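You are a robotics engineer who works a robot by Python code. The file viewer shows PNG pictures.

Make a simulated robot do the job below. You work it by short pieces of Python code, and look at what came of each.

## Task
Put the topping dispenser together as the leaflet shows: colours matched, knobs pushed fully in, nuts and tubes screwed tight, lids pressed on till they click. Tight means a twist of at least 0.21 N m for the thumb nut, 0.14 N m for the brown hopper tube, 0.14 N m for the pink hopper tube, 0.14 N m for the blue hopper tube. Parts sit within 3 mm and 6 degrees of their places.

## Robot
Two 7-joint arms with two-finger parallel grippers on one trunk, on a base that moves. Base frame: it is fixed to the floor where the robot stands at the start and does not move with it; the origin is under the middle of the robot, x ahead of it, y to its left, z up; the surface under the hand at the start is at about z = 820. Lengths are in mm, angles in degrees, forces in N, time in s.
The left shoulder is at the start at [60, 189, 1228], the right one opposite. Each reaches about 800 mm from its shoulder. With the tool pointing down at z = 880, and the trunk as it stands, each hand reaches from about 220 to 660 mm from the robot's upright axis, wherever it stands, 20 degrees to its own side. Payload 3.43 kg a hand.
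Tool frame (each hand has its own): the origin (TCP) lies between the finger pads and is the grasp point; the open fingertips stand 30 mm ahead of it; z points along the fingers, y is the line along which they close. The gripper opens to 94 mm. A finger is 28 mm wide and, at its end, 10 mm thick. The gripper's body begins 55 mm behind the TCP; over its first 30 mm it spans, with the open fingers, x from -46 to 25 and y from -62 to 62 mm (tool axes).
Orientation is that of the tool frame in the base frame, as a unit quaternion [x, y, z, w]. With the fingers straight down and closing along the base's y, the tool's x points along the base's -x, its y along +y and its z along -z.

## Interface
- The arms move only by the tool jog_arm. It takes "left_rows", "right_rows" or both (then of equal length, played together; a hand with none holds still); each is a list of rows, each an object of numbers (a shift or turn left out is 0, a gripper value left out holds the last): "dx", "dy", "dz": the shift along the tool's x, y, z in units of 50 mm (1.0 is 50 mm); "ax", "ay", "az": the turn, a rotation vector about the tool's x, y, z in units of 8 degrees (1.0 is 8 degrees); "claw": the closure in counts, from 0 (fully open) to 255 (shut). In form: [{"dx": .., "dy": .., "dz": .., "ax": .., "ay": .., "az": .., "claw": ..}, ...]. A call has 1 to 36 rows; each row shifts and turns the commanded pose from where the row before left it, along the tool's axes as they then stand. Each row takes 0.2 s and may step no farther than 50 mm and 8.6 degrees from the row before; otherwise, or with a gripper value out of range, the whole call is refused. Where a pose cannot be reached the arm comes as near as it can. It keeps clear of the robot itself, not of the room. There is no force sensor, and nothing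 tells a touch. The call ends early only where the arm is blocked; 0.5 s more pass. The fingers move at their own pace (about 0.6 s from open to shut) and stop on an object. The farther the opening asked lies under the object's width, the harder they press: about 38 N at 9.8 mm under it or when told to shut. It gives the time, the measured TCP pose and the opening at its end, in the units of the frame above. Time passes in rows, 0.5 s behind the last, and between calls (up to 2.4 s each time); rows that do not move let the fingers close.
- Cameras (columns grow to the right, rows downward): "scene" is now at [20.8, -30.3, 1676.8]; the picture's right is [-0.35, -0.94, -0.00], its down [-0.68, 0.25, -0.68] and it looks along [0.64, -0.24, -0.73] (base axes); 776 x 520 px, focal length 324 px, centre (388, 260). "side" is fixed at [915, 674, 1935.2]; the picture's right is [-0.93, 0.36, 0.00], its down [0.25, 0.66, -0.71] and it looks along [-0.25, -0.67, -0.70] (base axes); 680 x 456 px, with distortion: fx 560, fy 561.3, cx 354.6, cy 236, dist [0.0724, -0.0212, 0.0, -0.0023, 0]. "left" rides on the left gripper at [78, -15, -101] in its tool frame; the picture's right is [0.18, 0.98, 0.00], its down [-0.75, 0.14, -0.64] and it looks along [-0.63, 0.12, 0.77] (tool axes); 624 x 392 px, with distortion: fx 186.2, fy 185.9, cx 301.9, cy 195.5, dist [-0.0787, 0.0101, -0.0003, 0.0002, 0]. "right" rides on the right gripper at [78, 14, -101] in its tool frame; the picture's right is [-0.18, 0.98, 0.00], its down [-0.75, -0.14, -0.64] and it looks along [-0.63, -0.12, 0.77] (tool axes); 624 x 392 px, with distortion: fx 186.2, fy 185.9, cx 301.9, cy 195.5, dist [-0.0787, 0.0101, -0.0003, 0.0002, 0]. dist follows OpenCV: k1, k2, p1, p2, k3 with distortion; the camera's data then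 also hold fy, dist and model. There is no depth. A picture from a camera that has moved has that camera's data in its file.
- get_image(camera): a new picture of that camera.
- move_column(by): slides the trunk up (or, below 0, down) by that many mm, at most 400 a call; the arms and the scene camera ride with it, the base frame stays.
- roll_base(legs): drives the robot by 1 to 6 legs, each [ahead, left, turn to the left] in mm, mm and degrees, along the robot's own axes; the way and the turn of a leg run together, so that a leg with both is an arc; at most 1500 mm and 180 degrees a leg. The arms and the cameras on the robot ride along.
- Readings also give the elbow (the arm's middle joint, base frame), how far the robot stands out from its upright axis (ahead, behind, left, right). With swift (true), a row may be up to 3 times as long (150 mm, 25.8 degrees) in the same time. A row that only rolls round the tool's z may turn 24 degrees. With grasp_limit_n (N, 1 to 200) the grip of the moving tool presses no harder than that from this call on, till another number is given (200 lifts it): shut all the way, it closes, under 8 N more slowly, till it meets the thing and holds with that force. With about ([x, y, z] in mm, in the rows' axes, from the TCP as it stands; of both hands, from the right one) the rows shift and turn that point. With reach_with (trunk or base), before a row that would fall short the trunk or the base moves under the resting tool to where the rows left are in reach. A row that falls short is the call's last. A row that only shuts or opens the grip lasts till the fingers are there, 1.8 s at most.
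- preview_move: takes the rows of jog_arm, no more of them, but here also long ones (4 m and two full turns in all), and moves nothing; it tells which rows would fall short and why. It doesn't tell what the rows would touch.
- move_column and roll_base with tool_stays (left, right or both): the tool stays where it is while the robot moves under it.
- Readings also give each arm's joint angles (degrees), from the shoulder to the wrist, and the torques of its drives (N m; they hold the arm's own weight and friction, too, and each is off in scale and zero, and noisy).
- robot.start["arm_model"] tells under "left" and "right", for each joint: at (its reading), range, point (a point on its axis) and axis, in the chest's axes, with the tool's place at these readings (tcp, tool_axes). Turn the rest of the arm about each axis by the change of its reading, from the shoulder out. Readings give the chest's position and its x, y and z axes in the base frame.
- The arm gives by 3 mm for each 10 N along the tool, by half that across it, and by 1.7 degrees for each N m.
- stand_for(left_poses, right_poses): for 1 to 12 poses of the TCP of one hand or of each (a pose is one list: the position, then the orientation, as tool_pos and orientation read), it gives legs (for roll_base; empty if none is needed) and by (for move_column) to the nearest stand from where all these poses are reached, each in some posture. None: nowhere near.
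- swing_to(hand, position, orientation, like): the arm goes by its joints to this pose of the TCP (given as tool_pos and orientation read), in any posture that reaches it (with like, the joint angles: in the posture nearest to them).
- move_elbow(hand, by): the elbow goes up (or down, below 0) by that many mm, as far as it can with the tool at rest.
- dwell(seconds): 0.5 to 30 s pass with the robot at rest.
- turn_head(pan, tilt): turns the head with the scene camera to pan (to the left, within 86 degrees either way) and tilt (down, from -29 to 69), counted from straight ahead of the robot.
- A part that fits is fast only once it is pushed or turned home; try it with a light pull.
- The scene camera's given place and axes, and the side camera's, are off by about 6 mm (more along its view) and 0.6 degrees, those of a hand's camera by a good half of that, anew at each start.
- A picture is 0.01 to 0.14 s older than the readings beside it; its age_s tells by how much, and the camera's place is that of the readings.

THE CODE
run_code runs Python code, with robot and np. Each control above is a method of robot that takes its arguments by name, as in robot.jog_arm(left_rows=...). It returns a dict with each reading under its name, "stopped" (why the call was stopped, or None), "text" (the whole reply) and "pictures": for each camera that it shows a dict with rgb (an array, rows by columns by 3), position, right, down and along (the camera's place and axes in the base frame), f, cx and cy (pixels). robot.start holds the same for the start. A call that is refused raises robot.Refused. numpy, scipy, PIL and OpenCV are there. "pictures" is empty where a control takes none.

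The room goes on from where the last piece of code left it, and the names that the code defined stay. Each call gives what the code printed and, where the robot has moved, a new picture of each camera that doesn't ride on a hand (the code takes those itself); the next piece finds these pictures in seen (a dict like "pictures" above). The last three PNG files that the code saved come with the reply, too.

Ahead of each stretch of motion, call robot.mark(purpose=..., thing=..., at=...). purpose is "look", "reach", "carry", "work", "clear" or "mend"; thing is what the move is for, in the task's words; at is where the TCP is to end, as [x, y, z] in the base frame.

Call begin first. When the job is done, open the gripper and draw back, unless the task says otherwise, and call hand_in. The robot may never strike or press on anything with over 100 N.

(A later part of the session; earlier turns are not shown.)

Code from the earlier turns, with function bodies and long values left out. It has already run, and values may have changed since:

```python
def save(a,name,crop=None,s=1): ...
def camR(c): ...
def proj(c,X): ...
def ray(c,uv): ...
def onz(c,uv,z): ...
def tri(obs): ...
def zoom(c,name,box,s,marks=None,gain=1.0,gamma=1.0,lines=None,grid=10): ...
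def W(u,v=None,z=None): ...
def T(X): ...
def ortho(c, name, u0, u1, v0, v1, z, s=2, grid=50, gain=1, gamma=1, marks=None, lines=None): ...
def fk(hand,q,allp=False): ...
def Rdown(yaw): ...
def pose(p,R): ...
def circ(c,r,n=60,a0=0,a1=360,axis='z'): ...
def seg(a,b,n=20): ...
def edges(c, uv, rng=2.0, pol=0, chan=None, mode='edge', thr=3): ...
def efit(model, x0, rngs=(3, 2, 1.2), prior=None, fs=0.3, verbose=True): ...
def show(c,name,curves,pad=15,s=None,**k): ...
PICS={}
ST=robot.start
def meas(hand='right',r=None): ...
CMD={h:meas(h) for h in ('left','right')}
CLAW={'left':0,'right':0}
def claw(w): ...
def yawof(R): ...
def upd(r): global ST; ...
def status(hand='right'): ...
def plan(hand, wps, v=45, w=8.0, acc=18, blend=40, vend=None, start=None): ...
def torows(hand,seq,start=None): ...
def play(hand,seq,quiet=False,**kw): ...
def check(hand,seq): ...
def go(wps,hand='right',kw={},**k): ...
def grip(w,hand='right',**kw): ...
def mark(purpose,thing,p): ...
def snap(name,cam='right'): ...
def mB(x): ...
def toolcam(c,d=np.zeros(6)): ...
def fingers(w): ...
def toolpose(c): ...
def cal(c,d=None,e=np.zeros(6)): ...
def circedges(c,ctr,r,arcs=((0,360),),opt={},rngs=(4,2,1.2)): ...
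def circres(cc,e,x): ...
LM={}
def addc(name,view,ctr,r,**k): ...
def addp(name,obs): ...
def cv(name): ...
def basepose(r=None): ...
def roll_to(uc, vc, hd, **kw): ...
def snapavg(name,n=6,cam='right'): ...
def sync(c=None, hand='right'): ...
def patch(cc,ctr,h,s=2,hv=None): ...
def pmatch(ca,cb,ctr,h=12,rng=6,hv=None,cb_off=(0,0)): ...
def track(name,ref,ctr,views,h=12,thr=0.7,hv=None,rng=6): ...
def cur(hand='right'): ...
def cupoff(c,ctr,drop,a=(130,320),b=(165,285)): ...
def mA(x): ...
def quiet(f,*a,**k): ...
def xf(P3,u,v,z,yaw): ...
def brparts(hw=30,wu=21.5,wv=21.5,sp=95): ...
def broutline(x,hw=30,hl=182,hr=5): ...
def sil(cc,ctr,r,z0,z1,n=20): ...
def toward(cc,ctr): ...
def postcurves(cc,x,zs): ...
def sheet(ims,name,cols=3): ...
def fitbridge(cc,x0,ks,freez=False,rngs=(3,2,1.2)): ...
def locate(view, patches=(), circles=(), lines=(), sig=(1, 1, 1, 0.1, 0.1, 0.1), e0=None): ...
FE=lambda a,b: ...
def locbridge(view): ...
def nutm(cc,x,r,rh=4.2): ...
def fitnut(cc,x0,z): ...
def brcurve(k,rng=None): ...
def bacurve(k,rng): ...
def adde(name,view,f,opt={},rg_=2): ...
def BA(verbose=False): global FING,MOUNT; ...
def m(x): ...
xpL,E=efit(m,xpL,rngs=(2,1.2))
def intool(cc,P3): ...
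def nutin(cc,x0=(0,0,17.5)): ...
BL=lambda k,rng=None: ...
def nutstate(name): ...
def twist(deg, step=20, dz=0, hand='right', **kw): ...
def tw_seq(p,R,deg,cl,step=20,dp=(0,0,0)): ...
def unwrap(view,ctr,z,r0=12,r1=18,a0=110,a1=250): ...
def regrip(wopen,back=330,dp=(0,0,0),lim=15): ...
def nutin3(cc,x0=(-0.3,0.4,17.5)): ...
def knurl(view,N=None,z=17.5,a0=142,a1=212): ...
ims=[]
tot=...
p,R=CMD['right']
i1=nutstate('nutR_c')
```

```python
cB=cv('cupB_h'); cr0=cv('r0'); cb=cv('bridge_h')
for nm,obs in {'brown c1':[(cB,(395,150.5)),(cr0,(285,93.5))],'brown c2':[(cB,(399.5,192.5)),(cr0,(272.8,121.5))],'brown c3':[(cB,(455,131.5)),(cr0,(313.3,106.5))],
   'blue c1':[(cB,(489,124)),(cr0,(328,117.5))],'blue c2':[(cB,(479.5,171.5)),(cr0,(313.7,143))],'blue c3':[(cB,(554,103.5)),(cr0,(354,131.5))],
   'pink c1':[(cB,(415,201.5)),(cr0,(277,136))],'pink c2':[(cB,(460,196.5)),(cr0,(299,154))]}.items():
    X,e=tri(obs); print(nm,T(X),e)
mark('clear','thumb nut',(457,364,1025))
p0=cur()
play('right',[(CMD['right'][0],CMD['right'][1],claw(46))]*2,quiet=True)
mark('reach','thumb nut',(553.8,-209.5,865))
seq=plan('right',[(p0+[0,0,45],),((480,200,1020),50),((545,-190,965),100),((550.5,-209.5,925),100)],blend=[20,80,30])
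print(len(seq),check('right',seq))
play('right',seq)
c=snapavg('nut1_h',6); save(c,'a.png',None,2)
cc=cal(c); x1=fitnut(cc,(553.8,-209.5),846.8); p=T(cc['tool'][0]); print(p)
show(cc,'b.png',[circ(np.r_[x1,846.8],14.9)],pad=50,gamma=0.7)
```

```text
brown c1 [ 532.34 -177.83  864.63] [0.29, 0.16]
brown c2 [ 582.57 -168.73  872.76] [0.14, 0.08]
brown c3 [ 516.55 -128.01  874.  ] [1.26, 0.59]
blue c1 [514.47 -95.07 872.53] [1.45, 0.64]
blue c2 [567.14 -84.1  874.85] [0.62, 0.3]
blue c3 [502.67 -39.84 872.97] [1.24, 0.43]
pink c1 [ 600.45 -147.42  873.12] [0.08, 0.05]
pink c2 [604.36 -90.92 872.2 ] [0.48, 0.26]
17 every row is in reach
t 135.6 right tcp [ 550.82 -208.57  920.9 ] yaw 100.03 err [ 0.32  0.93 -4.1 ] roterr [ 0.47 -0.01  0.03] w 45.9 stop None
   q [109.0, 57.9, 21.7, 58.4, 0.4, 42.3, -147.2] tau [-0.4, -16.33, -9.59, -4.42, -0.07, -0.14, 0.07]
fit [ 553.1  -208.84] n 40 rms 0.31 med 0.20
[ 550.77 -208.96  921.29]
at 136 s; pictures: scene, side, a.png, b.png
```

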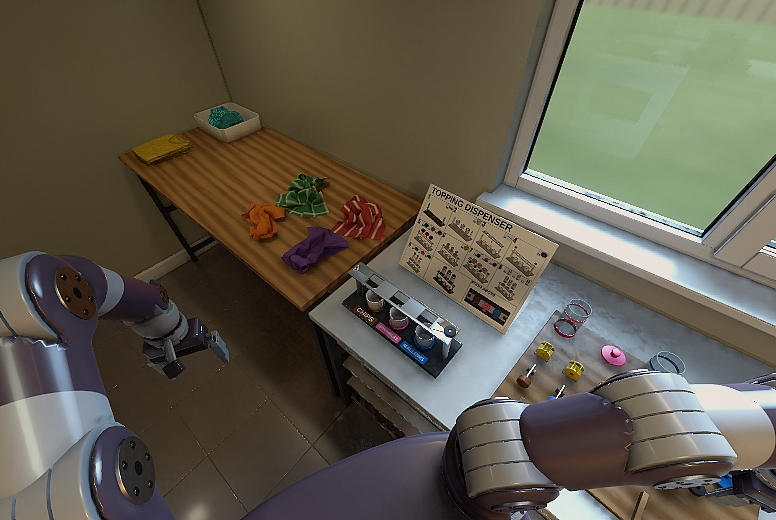

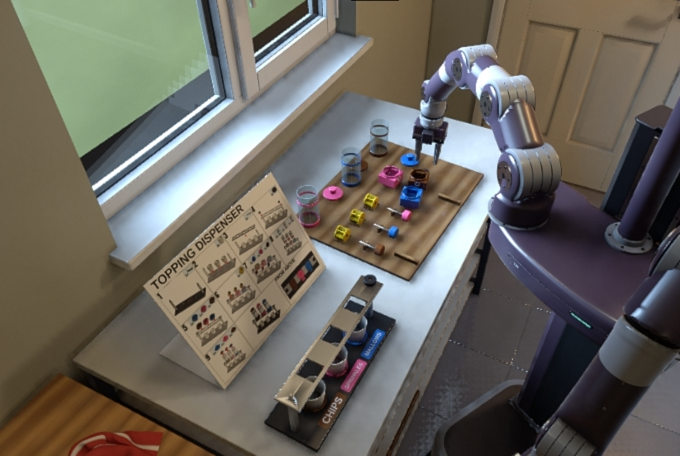

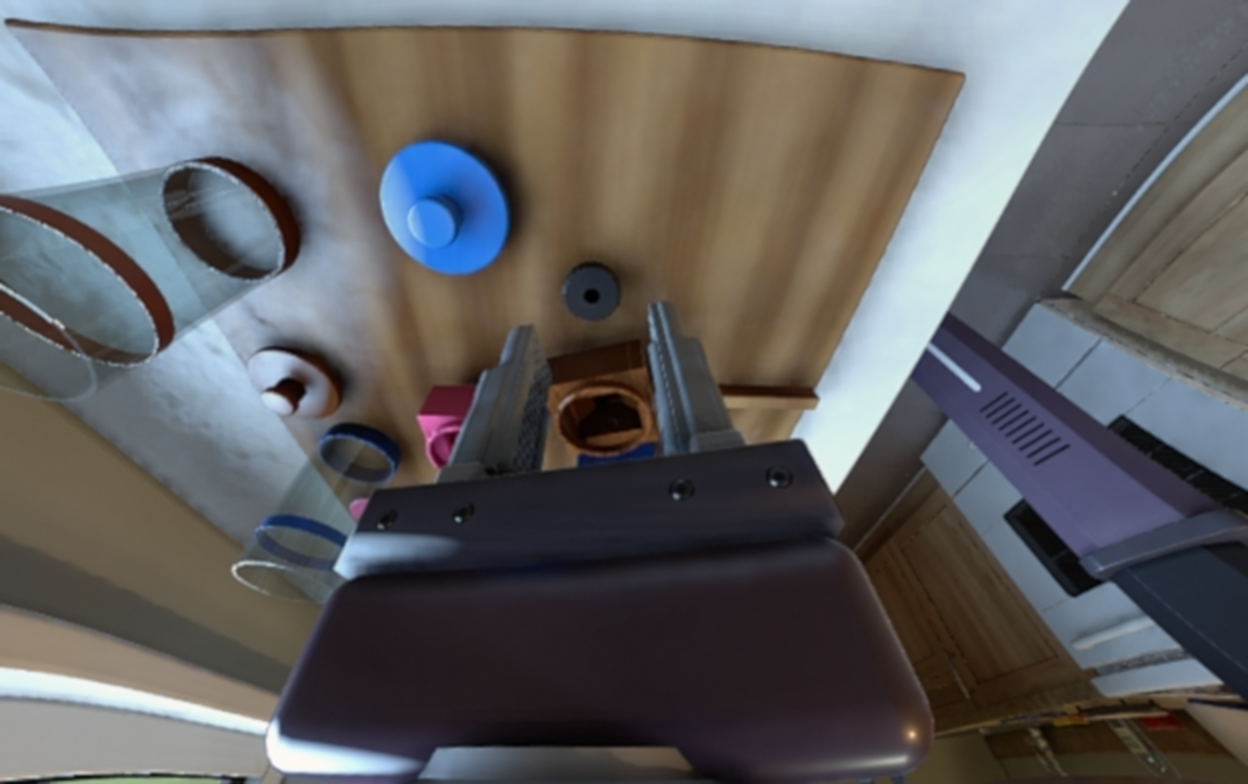

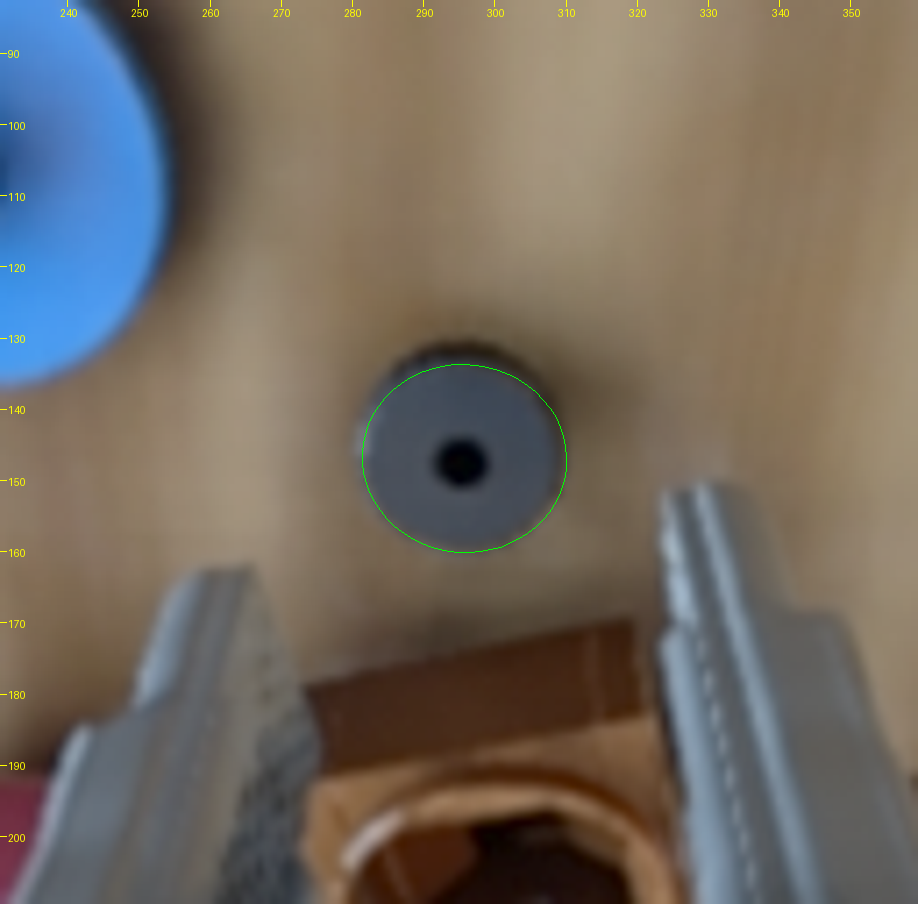

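```python
CMD['right']=(CMD['right'][0]+W(0.8,0,-2.5),CMD['right'][1])
d=np.r_[x1-p[:2],865.5-p[2]]
p0=cur()
go([(p0+d+[0,0,25],),(p0+d,)],blend=12,vend=8)
c=snapavg('nut1_pre',4); cc=cal(c); p=T(cc['tool'][0]); x1=fitnut(cc,x1,846.8); print(p,x1-p[:2])
d=np.r_[x1-p[:2],0]
play('right',[(W(cur()+d),CMD['right'][1],CLAW['right']),(W(cur()+d),CMD['right'][1],255)],grasp_limit_n=15)
c=snapavg('nut1_g',4); cc=cal(c); p=T(cc['tool'][0]); nin=nutin(cc,(0,0,p[2]-846.8)); print('nut in tool',nin)
show(cc,'a.png',[intool(cc,circ(nin,14.9)),intool(cc,circ(nin,4))],pad=25,gamma=0.7,s=8)
```

```text
t 137.0 right tcp [ 554.08 -209.54  865.6 ] yaw 100.03 err [ 0.45 -0.16 -1.11] roterr [ 0.47 -0.01  0.03] w 45.9 stop None
   q [108.8, 67.4, 20.7, 52.0, 0.4, 40.2, -147.0] tau [-0.35, -16.38, -9.43, -4.37, -0.07, -0.15, 0.1]
fit [ 552.86 -209.54] n 38 rms 0.16 med 0.11
[ 553.87 -209.77  866.02] [-1.    0.23]
t 138.3 right tcp [ 554.24 -208.75  867.2 ] yaw 100.03 err [1.61 0.4  0.49] roterr [ 0.11 -0.03  0.03] w 28.1 stop None
   q [108.7, 66.9, 21.2, 52.6, 0.2, 39.4, -146.8] tau [-0.35, -15.96, -9.74, -4.66, -0.1, -0.07, 0.1]
fit [0.39 0.63] n 52 rms 0.38 med 0.22
nut in tool [ 0.39  0.63 19.57]
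at 138 s; pictures: scene, side, a.png
```

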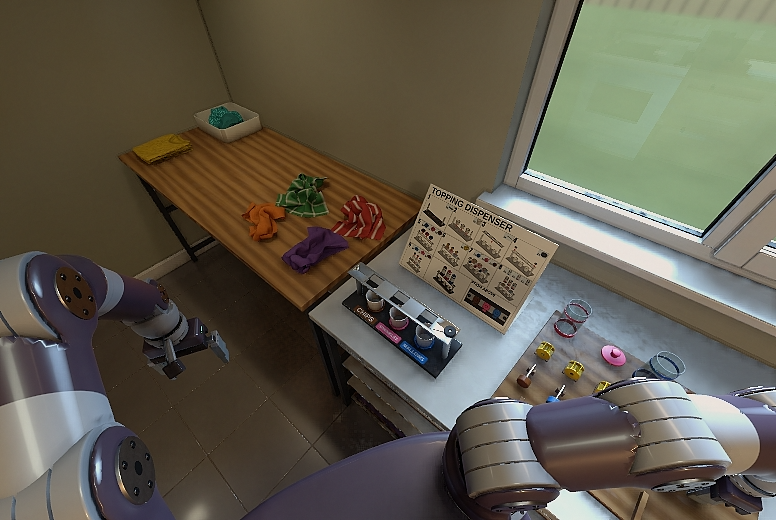

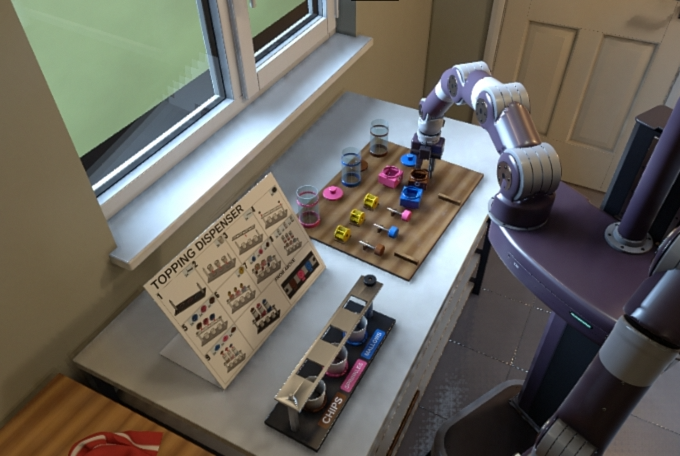

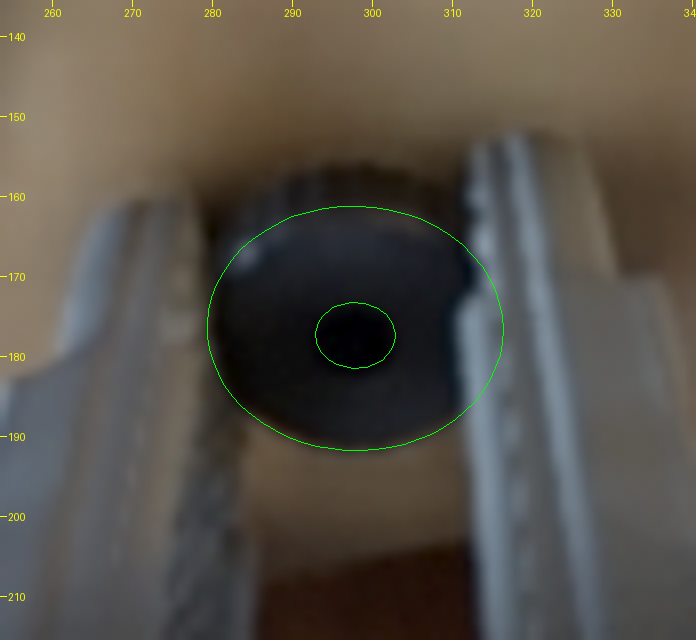

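```python
mark('carry','thumb nut',(458.4,693.5,992))
p0=cur()
go([(p0+[0,0,60],),((500,-120,1000),118)],blend=30)
roll_to(38,216,72)
p,R=CMD['right']; print(T(p),yawof(R))
seq=plan('right',[((470,200,1035),160),((460,450,1045),210),((458,693.5,1044),228)],blend=[60,60])
print(len(seq),check('right',seq))
```

```text
t 140.1 right tcp [ 500.75 -119.29  999.4 ] yaw 118.00 err [ 0.75  0.71 -0.6 ] roterr [0.03 0.23 0.  ] w 28.1 stop None
   q [105.2, 27.7, 32.6, 87.1, -0.2, 32.7, -160.8] tau [-0.24, -11.92, -9.15, -4.31, -0.02, -0.07, 0.03]
leg [ 35.07 -15.99   9.9 ] base [ 39.98 218.59   0.  ] 72.3 None
t 141.7 right tcp [577.18  -1.59 999.4 ] yaw 127.82 err [-0.31 -1.94 -0.6 ] roterr [-0.11  0.35 -0.38] w 28.1 stop None
   q [105.2, 27.8, 32.6, 87.0, -0.2, 32.7, -160.8] tau [-0.26, -12.5, -8.96, -3.98, -0.14, -0.12, 0.1]
[ 577.49    0.35 1000.  ] 128.20000000000002
19 every row is in reach
at 142 s; pictures: scene, side
```

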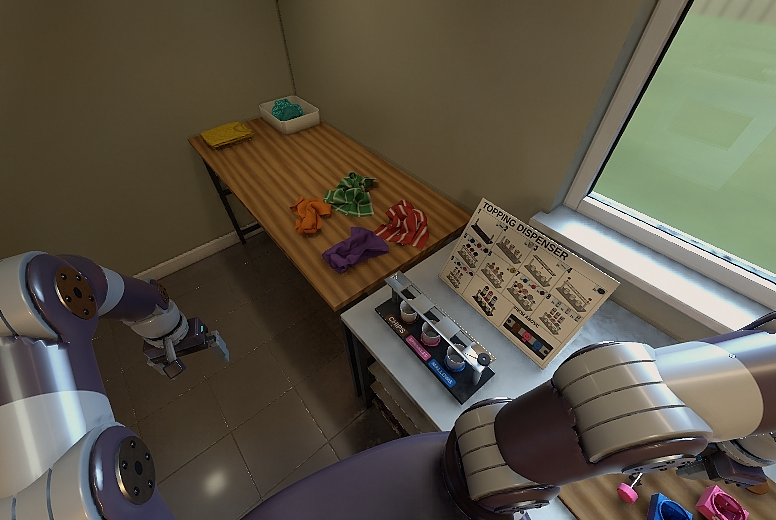

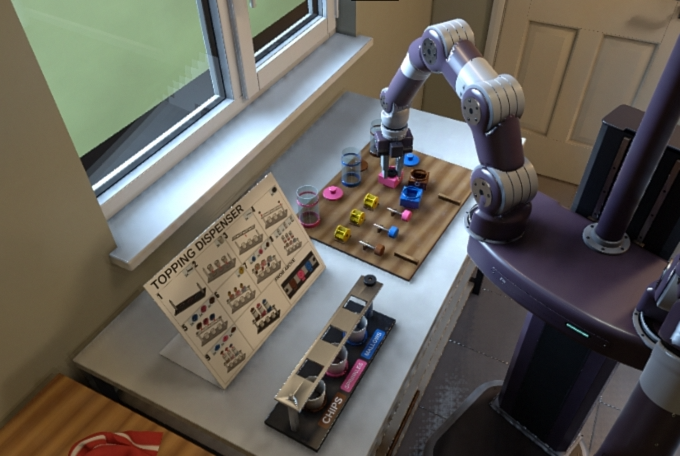

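```python
c=snapavg('nut1_c',6); save(c,'b.png',None,2)
p,R=cal(c)['tool']; CMD['right']=(p,Rdown(yawof(R)))
seq=plan('right',[((490,200,1035),158),((460,450,1045),208),((458,693.5,1043),228)],blend=[60,60])
print(len(seq),check('right',seq))
play('right',seq)
c=snapavg('nutL_h',6); save(c,'a.png',None,2)
cc=cal(c)
zoom(cc,'c.png',(240,80,380,210),7,gamma=0.7,lines=[proj(cc,W(circ((xpL[0],xpL[1],962.7),2.6))),proj(cc,W(xf(np.array([(-29,100,0),(-29,180.2,0),(29,180.2,0),(29,100,0)]),*LM['bridge'][:4])))])
```

```text
19 every row is in reach
t 145.9 right tcp [ 454.96  692.62 1042.1 ] yaw -131.93 err [-3.04 -0.88 -0.9 ] roterr [-0.26  0.23  0.07] w 28.1 stop None
   q [6.9, 50.4, 11.7, 62.5, 0.0, 55.5, -162.9] tau [0.08, -16.05, -10.23, -5.22, -0.01, -0.1, 0.04]
at 146 s; pictures: scene, side, b.png, a.png, c.png
```

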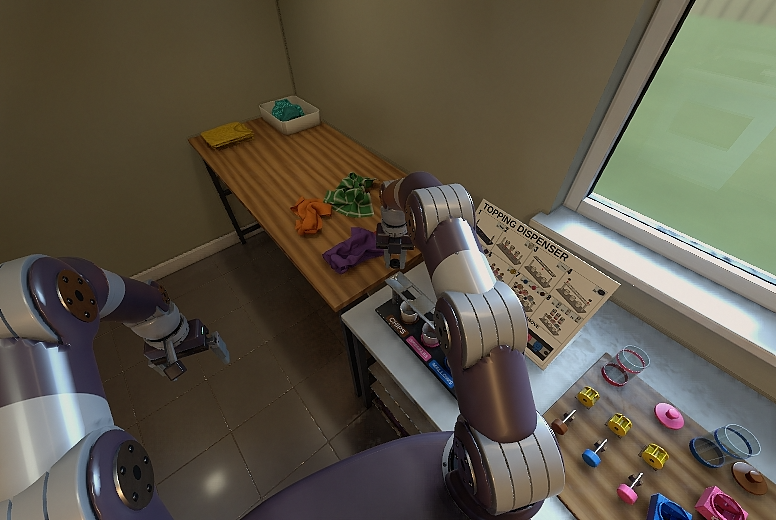

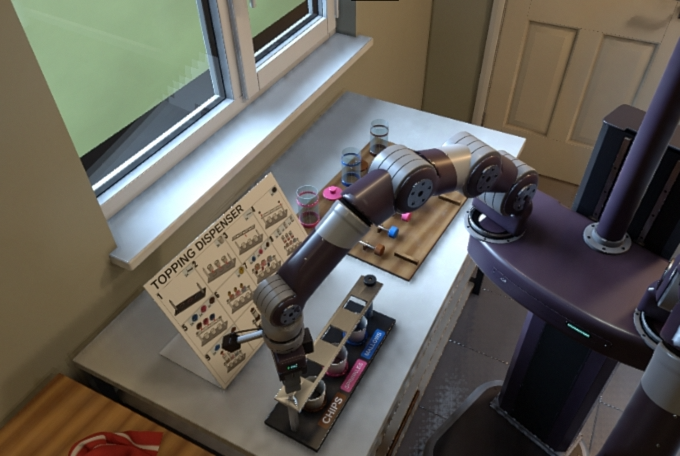

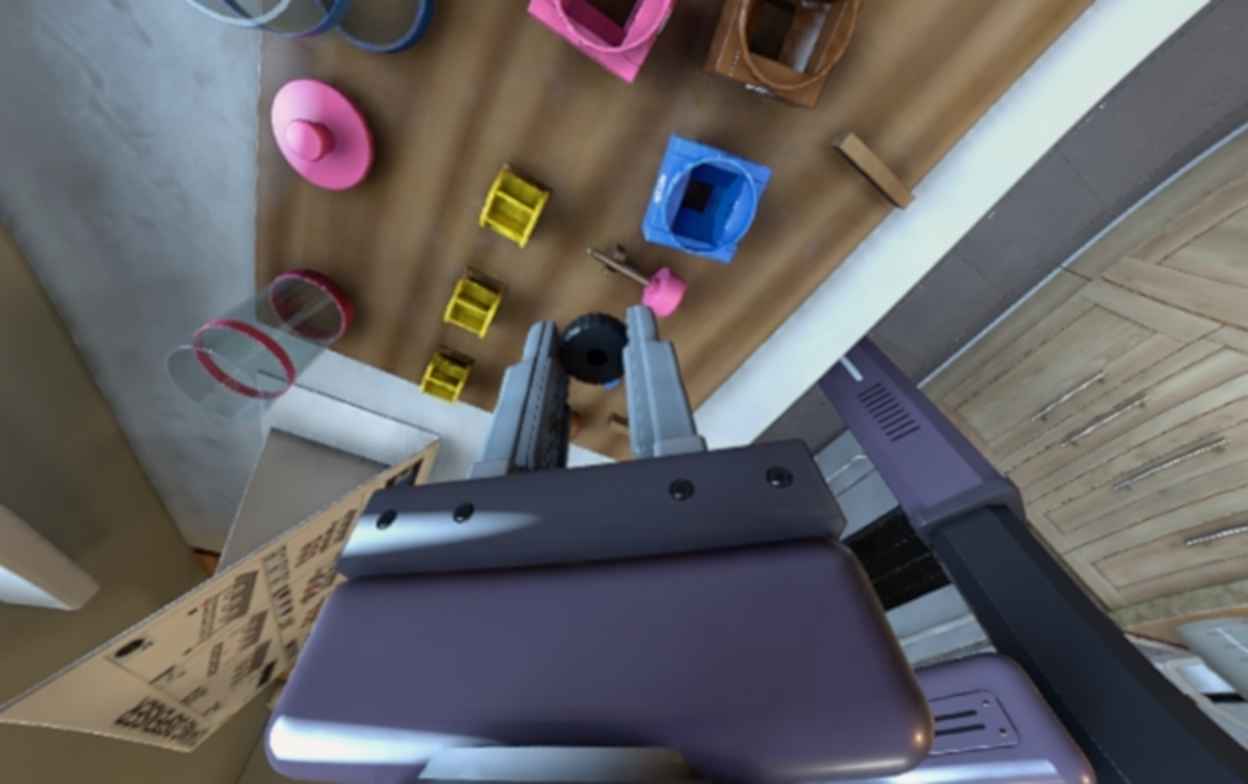

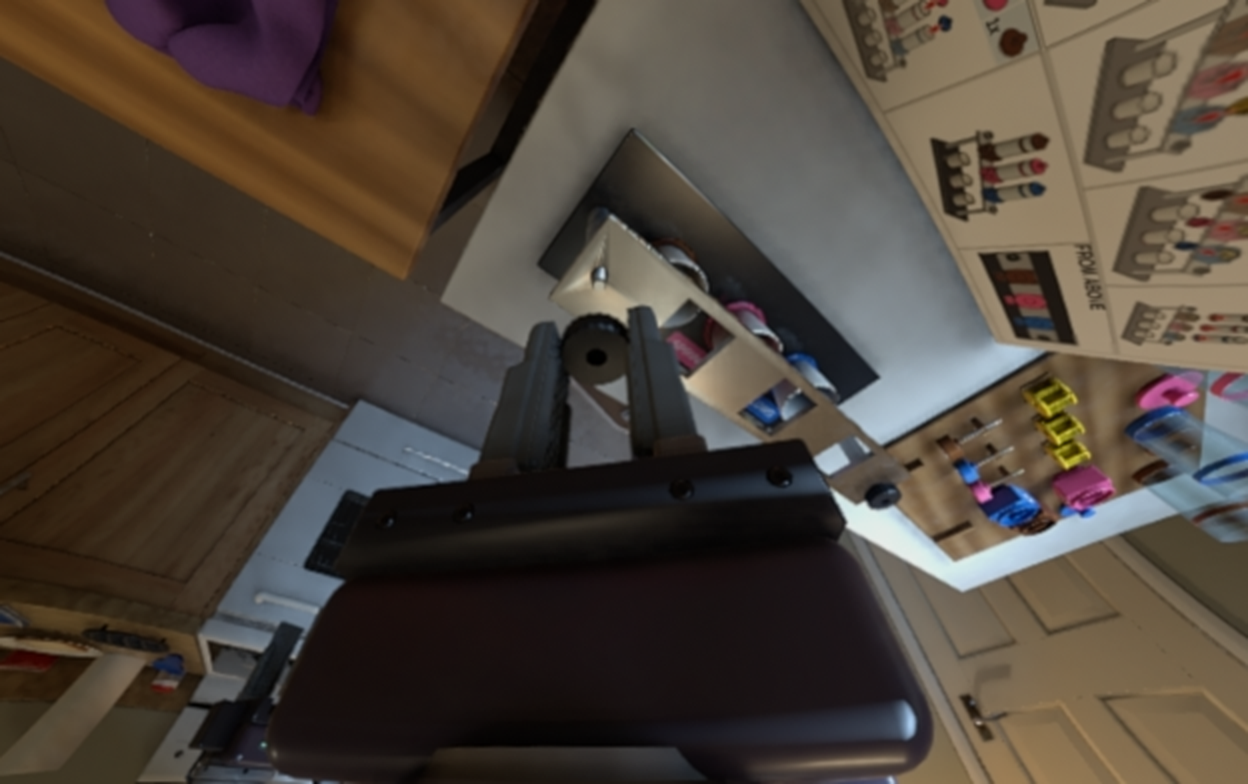

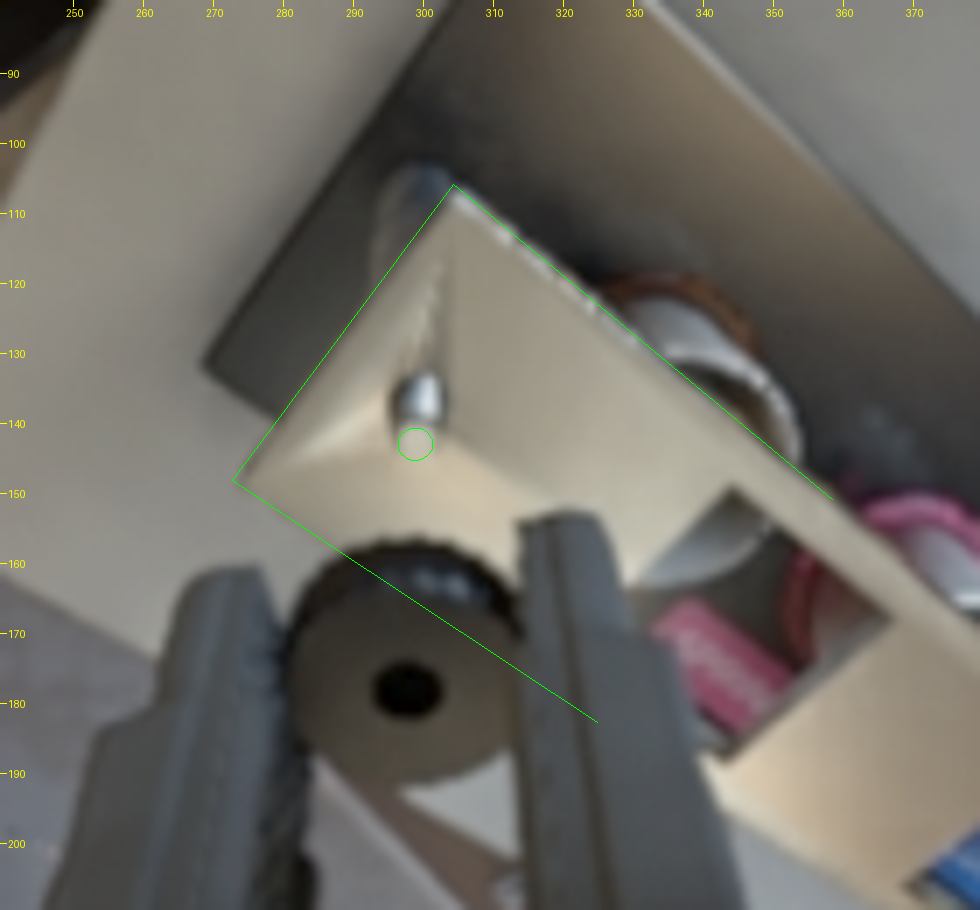

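```python
LL=[BL('w2L'),BL('w2B'),BL('w1L'),BL('w1B'),BL('eL',(-5,27)),(bacurve('L',(-50,-20))(LM['base']),{}),(bacurve('B',(60,175))(LM['base']),{})]
LL=[BL('w2L'),BL('w2B'),BL('w1L'),BL('w1B'),BL('eL',(0,27)),BL('eB',(110,175))]
sg=(.6,.6,.6,.07,.07,.07)
cc=locate('nutL_h',lines=LL,sig=sg)
stud=T(onz(cc,(299.1,142.8),962.7)); print('stud',stud)
nin=nutin(cc,(0.4,0.5,19.6)); nb=intool(cc,nin+[0,0,14]); print('nut bottom',nb)
d=np.r_[stud[:2]-nb[:2],962.7+4-nb[2]]; print(d)
go([(cur()+d+[0,0,15],),(cur()+d,)],blend=8,vend=6)
c=snapavg('nutL_l',6)
cc=locate('nutL_l',lines=LL,sig=sg)
nb=intool(cc,nin+[0,0,14]); print('nut bottom',nb,'stud',stud)
zoom(cc,'a.png',(250,90,410,230),7,gamma=0.7,lines=[proj(cc,W(p)) for p in [circ((stud[0],stud[1],LM['bridge'][2]),4)]+[l[0] for l in LL]])
```

```text
locate nutL_h [ 0.26  0.95  0.17  0.02 -0.01  0.14] cost 24.7/82 tool [ 455.92  693.   1042.67] yaw -131.82
stud [458.96 693.76 962.7 ]
fit [0.18 0.41] n 56 rms 0.30 med 0.20
nut bottom [ 456.3   692.75 1009.07]
[  2.66   1.01 -42.37]
t 148.0 right tcp [ 459.49  693.72 1000.9 ] yaw -131.93 err [-1.17 -0.79  0.27] roterr [-0.26  0.23  0.07] w 28.1 stop None
   q [7.2, 56.8, 9.3, 63.5, 0.0, 50.5, -163.1] tau [-0.13, -16.63, -9.92, -4.87, -0.07, -0.17, 0.05]
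locate nutL_l [-1.08  0.24 -0.91  0.04  0.01  0.01] cost 56.9/67 tool [458.79 692.91 999.57] yaw -131.90
nut bottom [459.17 692.68 965.97] stud [458.96 693.76 962.7 ]
at 148 s; pictures: scene, side, a.png
```

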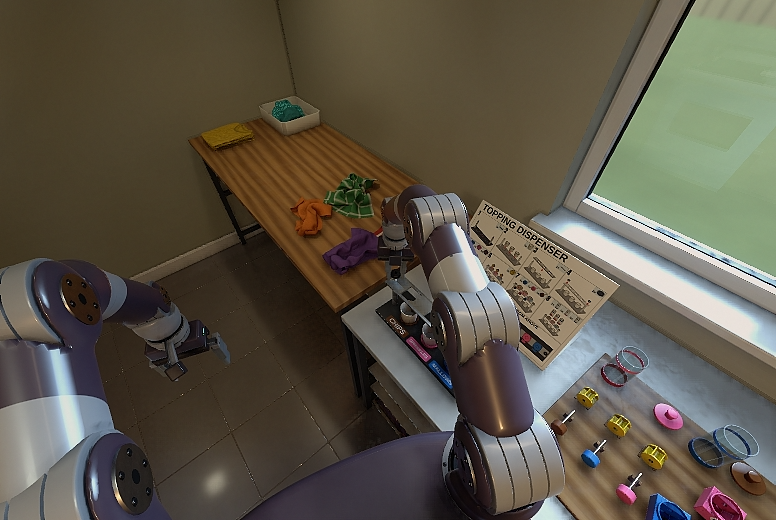

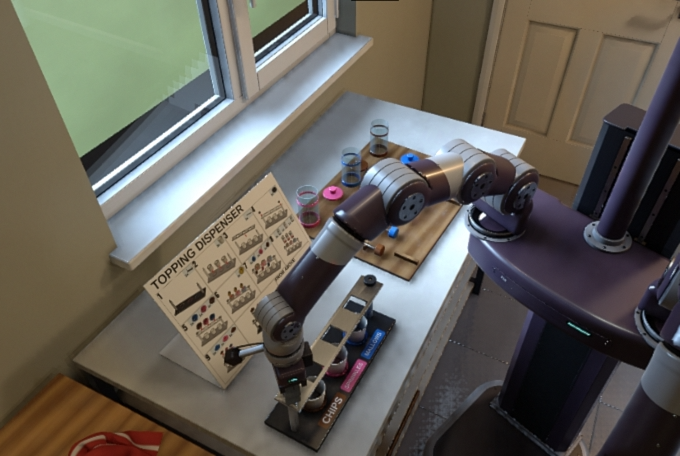

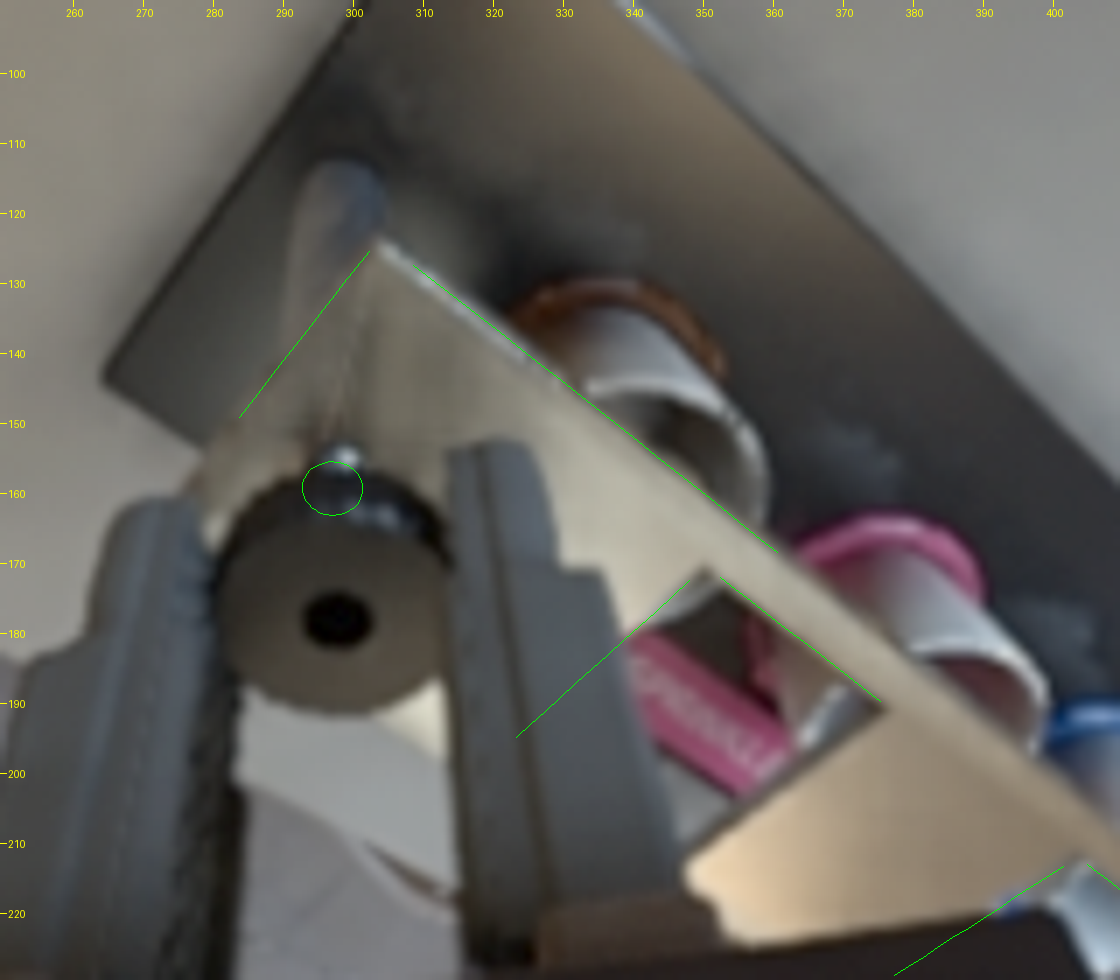

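```python
mark('work','thumb nut',(458.6,693.5,984))
p0=cur()
go([(p0+[-0.6,0.8,-1.5],),(p0+[-0.6,0.8,-11.3],)],acc=3,vend=2.5,blend=1)
i1=nutstate('nutL_1'); cc=cal(PICS['nutL_1']); x=nutin(cc,(0.2,0.4,19.6)); print(intool(cc,x)); i1.save('a.png')
```

```text
t 149.0 right tcp [458.99 693.76 989.4 ] yaw -131.93 err [-1.07 -1.55  0.07] roterr [-0.26  0.23  0.07] w 28.1 stop None
   q [7.1, 58.1, 9.5, 62.8, 0.0, 49.7, -163.1] tau [-0.09, -16.57, -10.24, -5.14, -0.02, -0.25, 0.05]
tool [459.02 693.08 990.11]
fit [0.48 0.55] n 57 rms 0.39 med 0.17
[459.68 692.98 970.51]
at 149 s; pictures: scene, side, a.png
```

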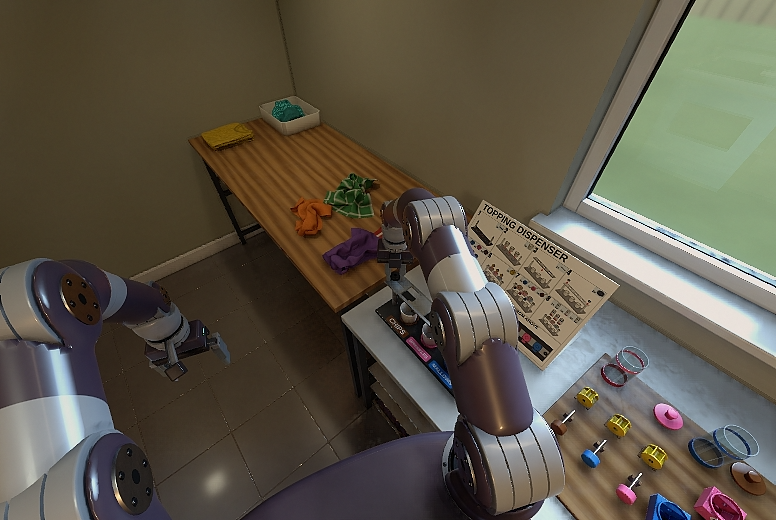

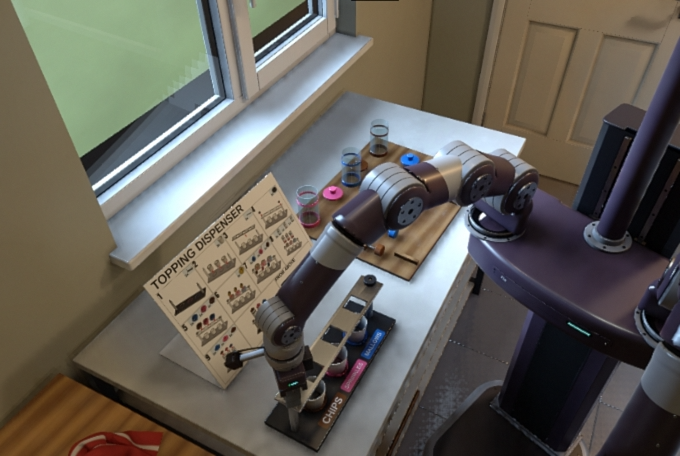

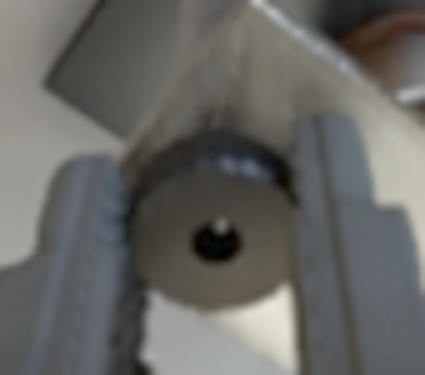

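```python
p,R=CMD['right']; p2=p+W(-0.2,0,-2.0)
play('right',[(p2,R,255)]+tw_seq(p2,R,330,255,22,(0,0,-0.6)))
i1=nutstate('nutL_2'); cc=cal(PICS['nutL_2']); x=nutin(cc,(0.2,0.4,19.6)); print(intool(cc,x)); 
sheet([zoom(PICS[v],None,(272,148,324,200),8,gamma=0.6) for v in ('nutL_1','nutL_2')],'a.png',3)
```

```text
t 152.6 right tcp [459.14 693.63 988.3 ] yaw -102.19 err [-0.72 -1.68  1.57] roterr [-0.15  0.2  -0.19] w 28.1 stop None
   q [7.2, 57.3, 11.9, 60.9, 0.1, 50.0, 167.1] tau [-0.74, -14.33, -9.01, -4.41, 0.23, 0.13, 0.05]
tool [459.49 693.61 988.71]
fit [0.14 0.28] n 50 rms 0.38 med 0.32
[459.72 693.63 969.1 ]
at 153 s; pictures: scene, side, a.png
```

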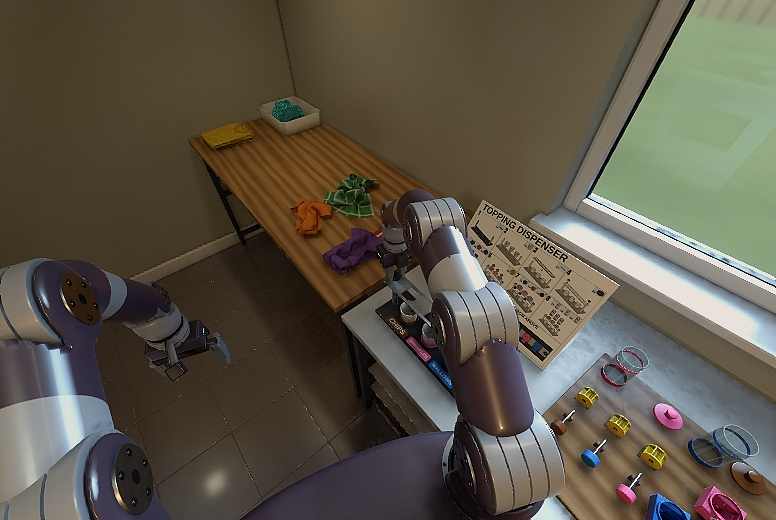

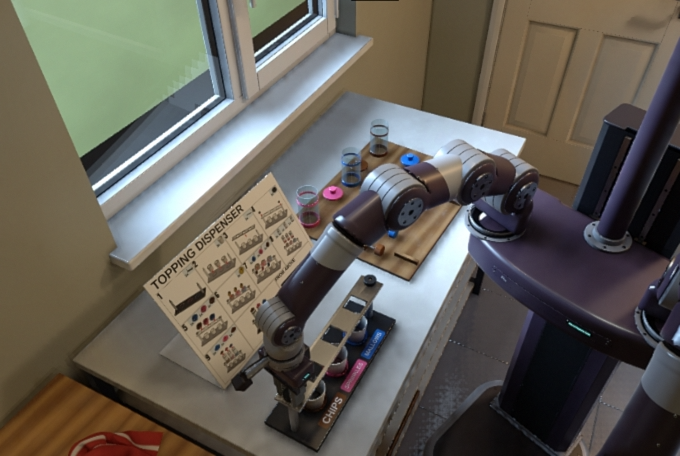

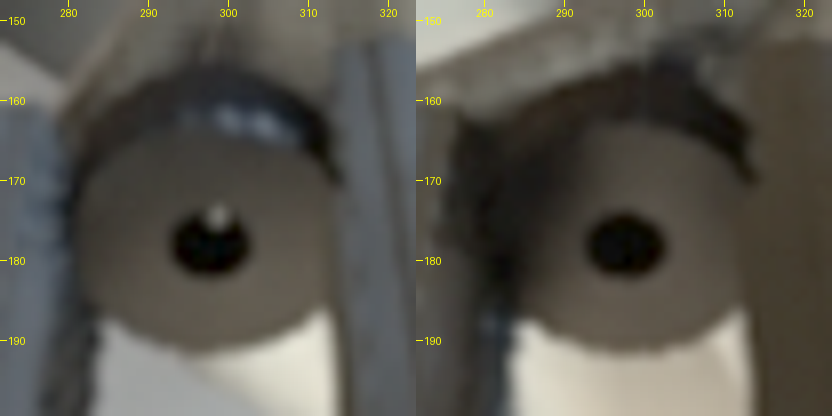

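```python
for k in range(3):
    regrip(42,dp=(0,0,0.7 if k==0 else 0))
    twist(330,22,dz=-1.15)
    nutstate('nutL_3%d'%k); cc=cal(PICS['nutL_3%d'%k]); x=quiet(nutin,cc,(0.2,0.4,19.6)); print('nut',x,intool(cc,x))
    if abs(ST['right_joint torques'][6]-0.07)>0.14: break
sheet([zoom(PICS['nutL_3%d'%j],None,(272,148,324,200),8,gamma=0.6) for j in range(k+1)],'a.png',3)
```

```text
t 157.3 right tcp [459.14 693.63 988.  ] yaw -131.93 err [-0.72 -1.68  0.57] roterr [0.07 0.25 0.07] w 29.1 stop None
   q [7.2, 56.4, 13.9, 59.7, 0.3, 50.1, -163.2] tau [-0.52, -16.35, -10.47, -5.54, 0.06, -0.41, 0.1]
t 160.7 right tcp [458.76 694.09 986.6 ] yaw -101.94 err [-1.11 -1.21  0.32] roterr [-0.05 -0.1   0.06] w 29.1 stop None
   q [7.1, 55.9, 15.1, 58.8, -0.1, 50.0, 167.0] tau [-0.95, -16.56, -10.05, -5.01, 0.04, -0.2, 0.1]
tool [459.21 693.57 986.53]
nut [ 0.02  0.31 19.6 ] [459.51 693.51 966.93]
t 165.8 right tcp [458.81 694.31 986.2 ] yaw -131.82 err [-1.05 -1.   -0.08] roterr [-0.18  0.31  0.18] w 28.4 stop None
   q [7.2, 55.8, 16.1, 57.8, 0.2, 50.5, -163.4] tau [-1.09, -15.9, -10.62, -5.47, -0.03, -0.16, 0.11]
t 169.4 right tcp [459.22 694.48 986.  ] yaw -102.19 err [-0.64 -0.83  0.87] roterr [-0.21  0.36 -0.19] w 28.3 stop None
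   q [7.2, 55.8, 16.4, 57.3, 0.3, 50.7, 166.9] tau [-0.75, -16.31, -10.27, -5.26, 0.07, -0.24, 0.1]
tool [459.62 694.04 986.16]
nut [-0.46  0.15 19.6 ] [459.57 693.49 966.56]
t 174.3 right tcp [458.95 694.32 985.7 ] yaw -132.16 err [-0.91 -0.99  0.57] roterr [-0.25  0.07 -0.16] w 27.8 stop None
   q [7.1, 55.5, 17.1, 57.0, 0.0, 50.5, -162.8] tau [-0.86, -16.51, -10.17, -5.12, 0.05, -0.37, 0.09]
t 177.8 right tcp [458.94 694.46 983.8 ] yaw -102.19 err [-0.92 -0.85 -0.18] roterr [ 0.05  0.1  -0.19] w 27.2 stop None
   q [7.2, 55.3, 17.4, 56.9, 0.3, 50.2, 167.0] tau [-0.69, -15.63, -9.61, -4.39, 0.0, 0.41, 0.07]
tool [459.5  694.09 983.58]
nut [-1.07  0.47 19.6 ] [459.67 692.99 963.97]
at 178 s; pictures: scene, side, a.png
```

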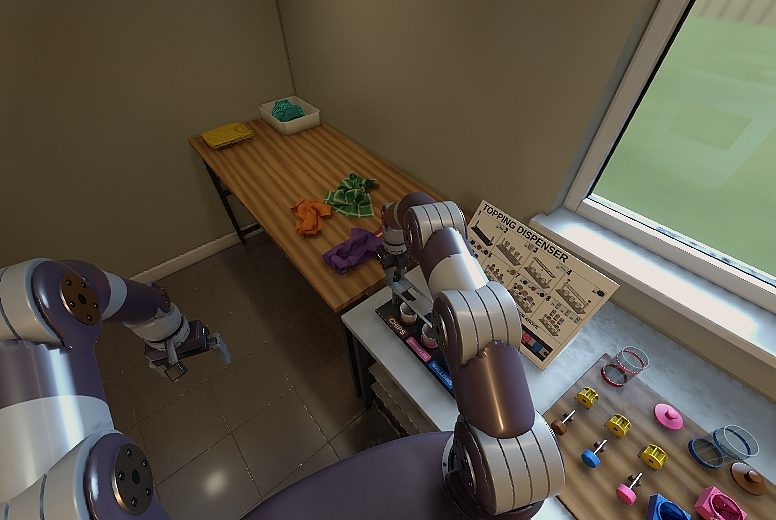

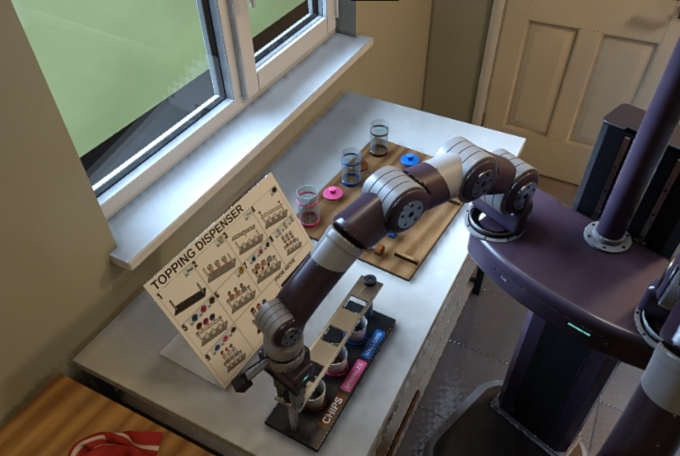

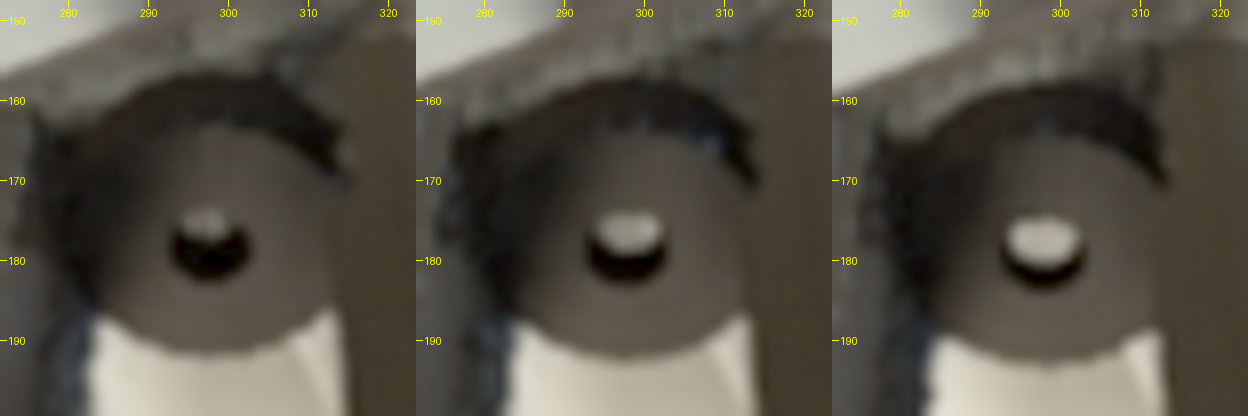

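```python
regrip(42,back=240,dp=(0,-0.3,0.8),lim=30)
tot=0
for k,dg in enumerate((95,20,20,15,15,15,15,15,15)):
    twist(dg,20 if k==0 else 10,dz=-dg/360*1.25); tot+=dg
    if ST['right_joint torques'][6]>0.39: break
print(tot); nutstate('nutL_4').save('a.png')
```

```text
t 181.9 right tcp [458.48 693.93 984.6 ] yaw 137.97 err [-1.38 -1.08 -0.18] roterr [-0.12  0.11 -0.03] w 28.7 stop None
   q [7.1, 55.0, 17.8, 56.9, 0.0, 50.2, -72.8] tau [-0.85, -15.86, -9.16, -4.03, 0.13, 0.14, 0.08]
t 183.5 right tcp [458.06 693.9  984.3 ] yaw 42.80 err [-1.8  -1.11 -0.15] roterr [-0.08  0.08 -0.2 ] w 28.7 stop None
   q [7.2, 55.1, 17.9, 56.8, 0.2, 50.2, 22.1] tau [0.32, -16.2, -10.59, -5.33, -0.32, -0.03, 0.11]
t 184.2 right tcp [457.98 693.97 984.2 ] yaw 22.86 err [-1.88 -1.04 -0.18] roterr [ 0.03  0.16 -0.14] w 28.7 stop None
   q [7.2, 55.0, 17.9, 56.8, 0.3, 50.1, 41.9] tau [0.52, -16.71, -10.15, -4.85, -0.28, -0.21, 0.09]
t 184.9 right tcp [457.91 694.03 984.2 ] yaw 3.41 err [-1.95 -0.97 -0.11] roterr [0.16 0.2  0.41] w 28.7 stop None
   q [7.2, 54.9, 18.0, 56.9, 0.3, 49.9, 61.4] tau [1.03, -16.55, -9.95, -4.96, -0.05, -0.3, 0.15]
t 185.6 right tcp [458.77 693.95 984.2 ] yaw -11.82 err [-1.1  -1.05 -0.06] roterr [0.29 0.22 0.17] w 27.9 stop None
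   q [7.2, 54.9, 18.0, 57.0, 0.3, 49.9, 76.7] tau [0.28, -15.94, -9.24, -4.05, -0.17, 0.27, 0.15]
t 186.3 right tcp [458.69 694.02 984.1 ] yaw -26.36 err [-1.17 -0.99 -0.11] roterr [-0.07  0.34  0.64] w 26.8 stop None
   q [7.3, 55.3, 17.7, 56.5, 0.5, 50.5, 90.9] tau [0.92, -15.56, -10.06, -4.95, -0.09, 0.13, 0.45]
165
tool [459.39 693.66 983.69]
at 186 s; pictures: scene, side, a.png
```

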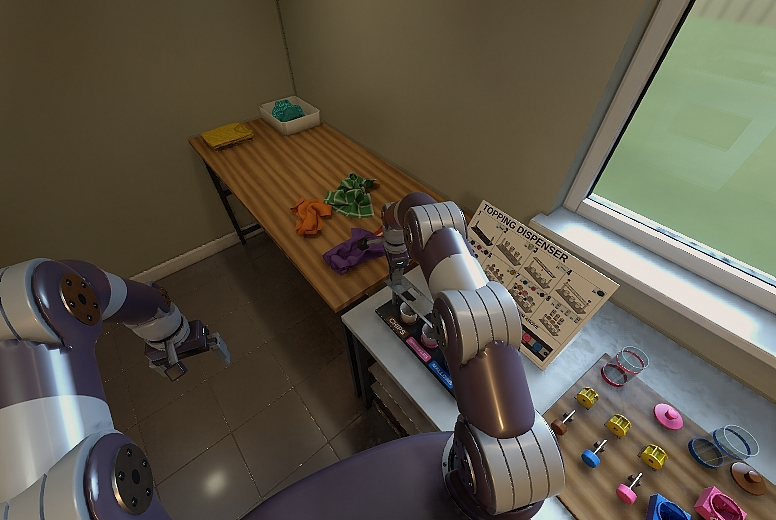

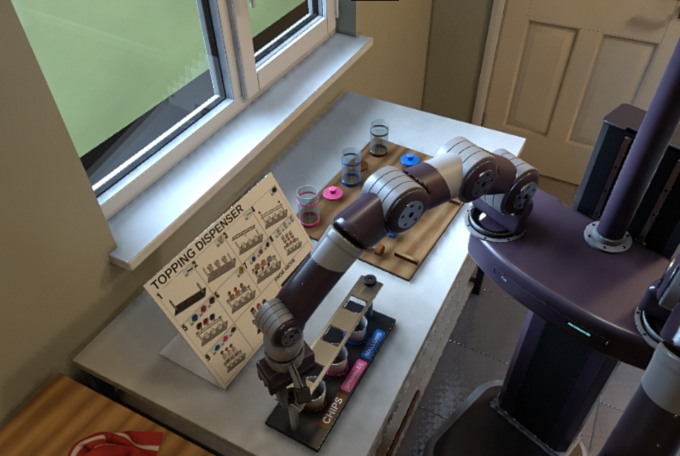

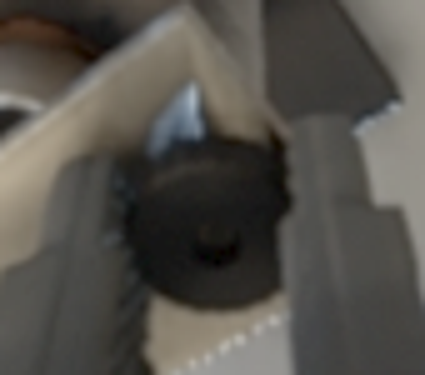

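```python
zoom(PICS['nut1_c'],'a.png',(255,0,440,140),6.5,gamma=0.7)
zoom(PICS['bridge_h'],'b.png',(0,0,245,150),5,gamma=0.7)
zoom(PICS['cupC_h'],'c.png',(0,10,120,120),8,gamma=0.7)
```

```text
at 186 s; pictures: a.png, b.png, c.png
```

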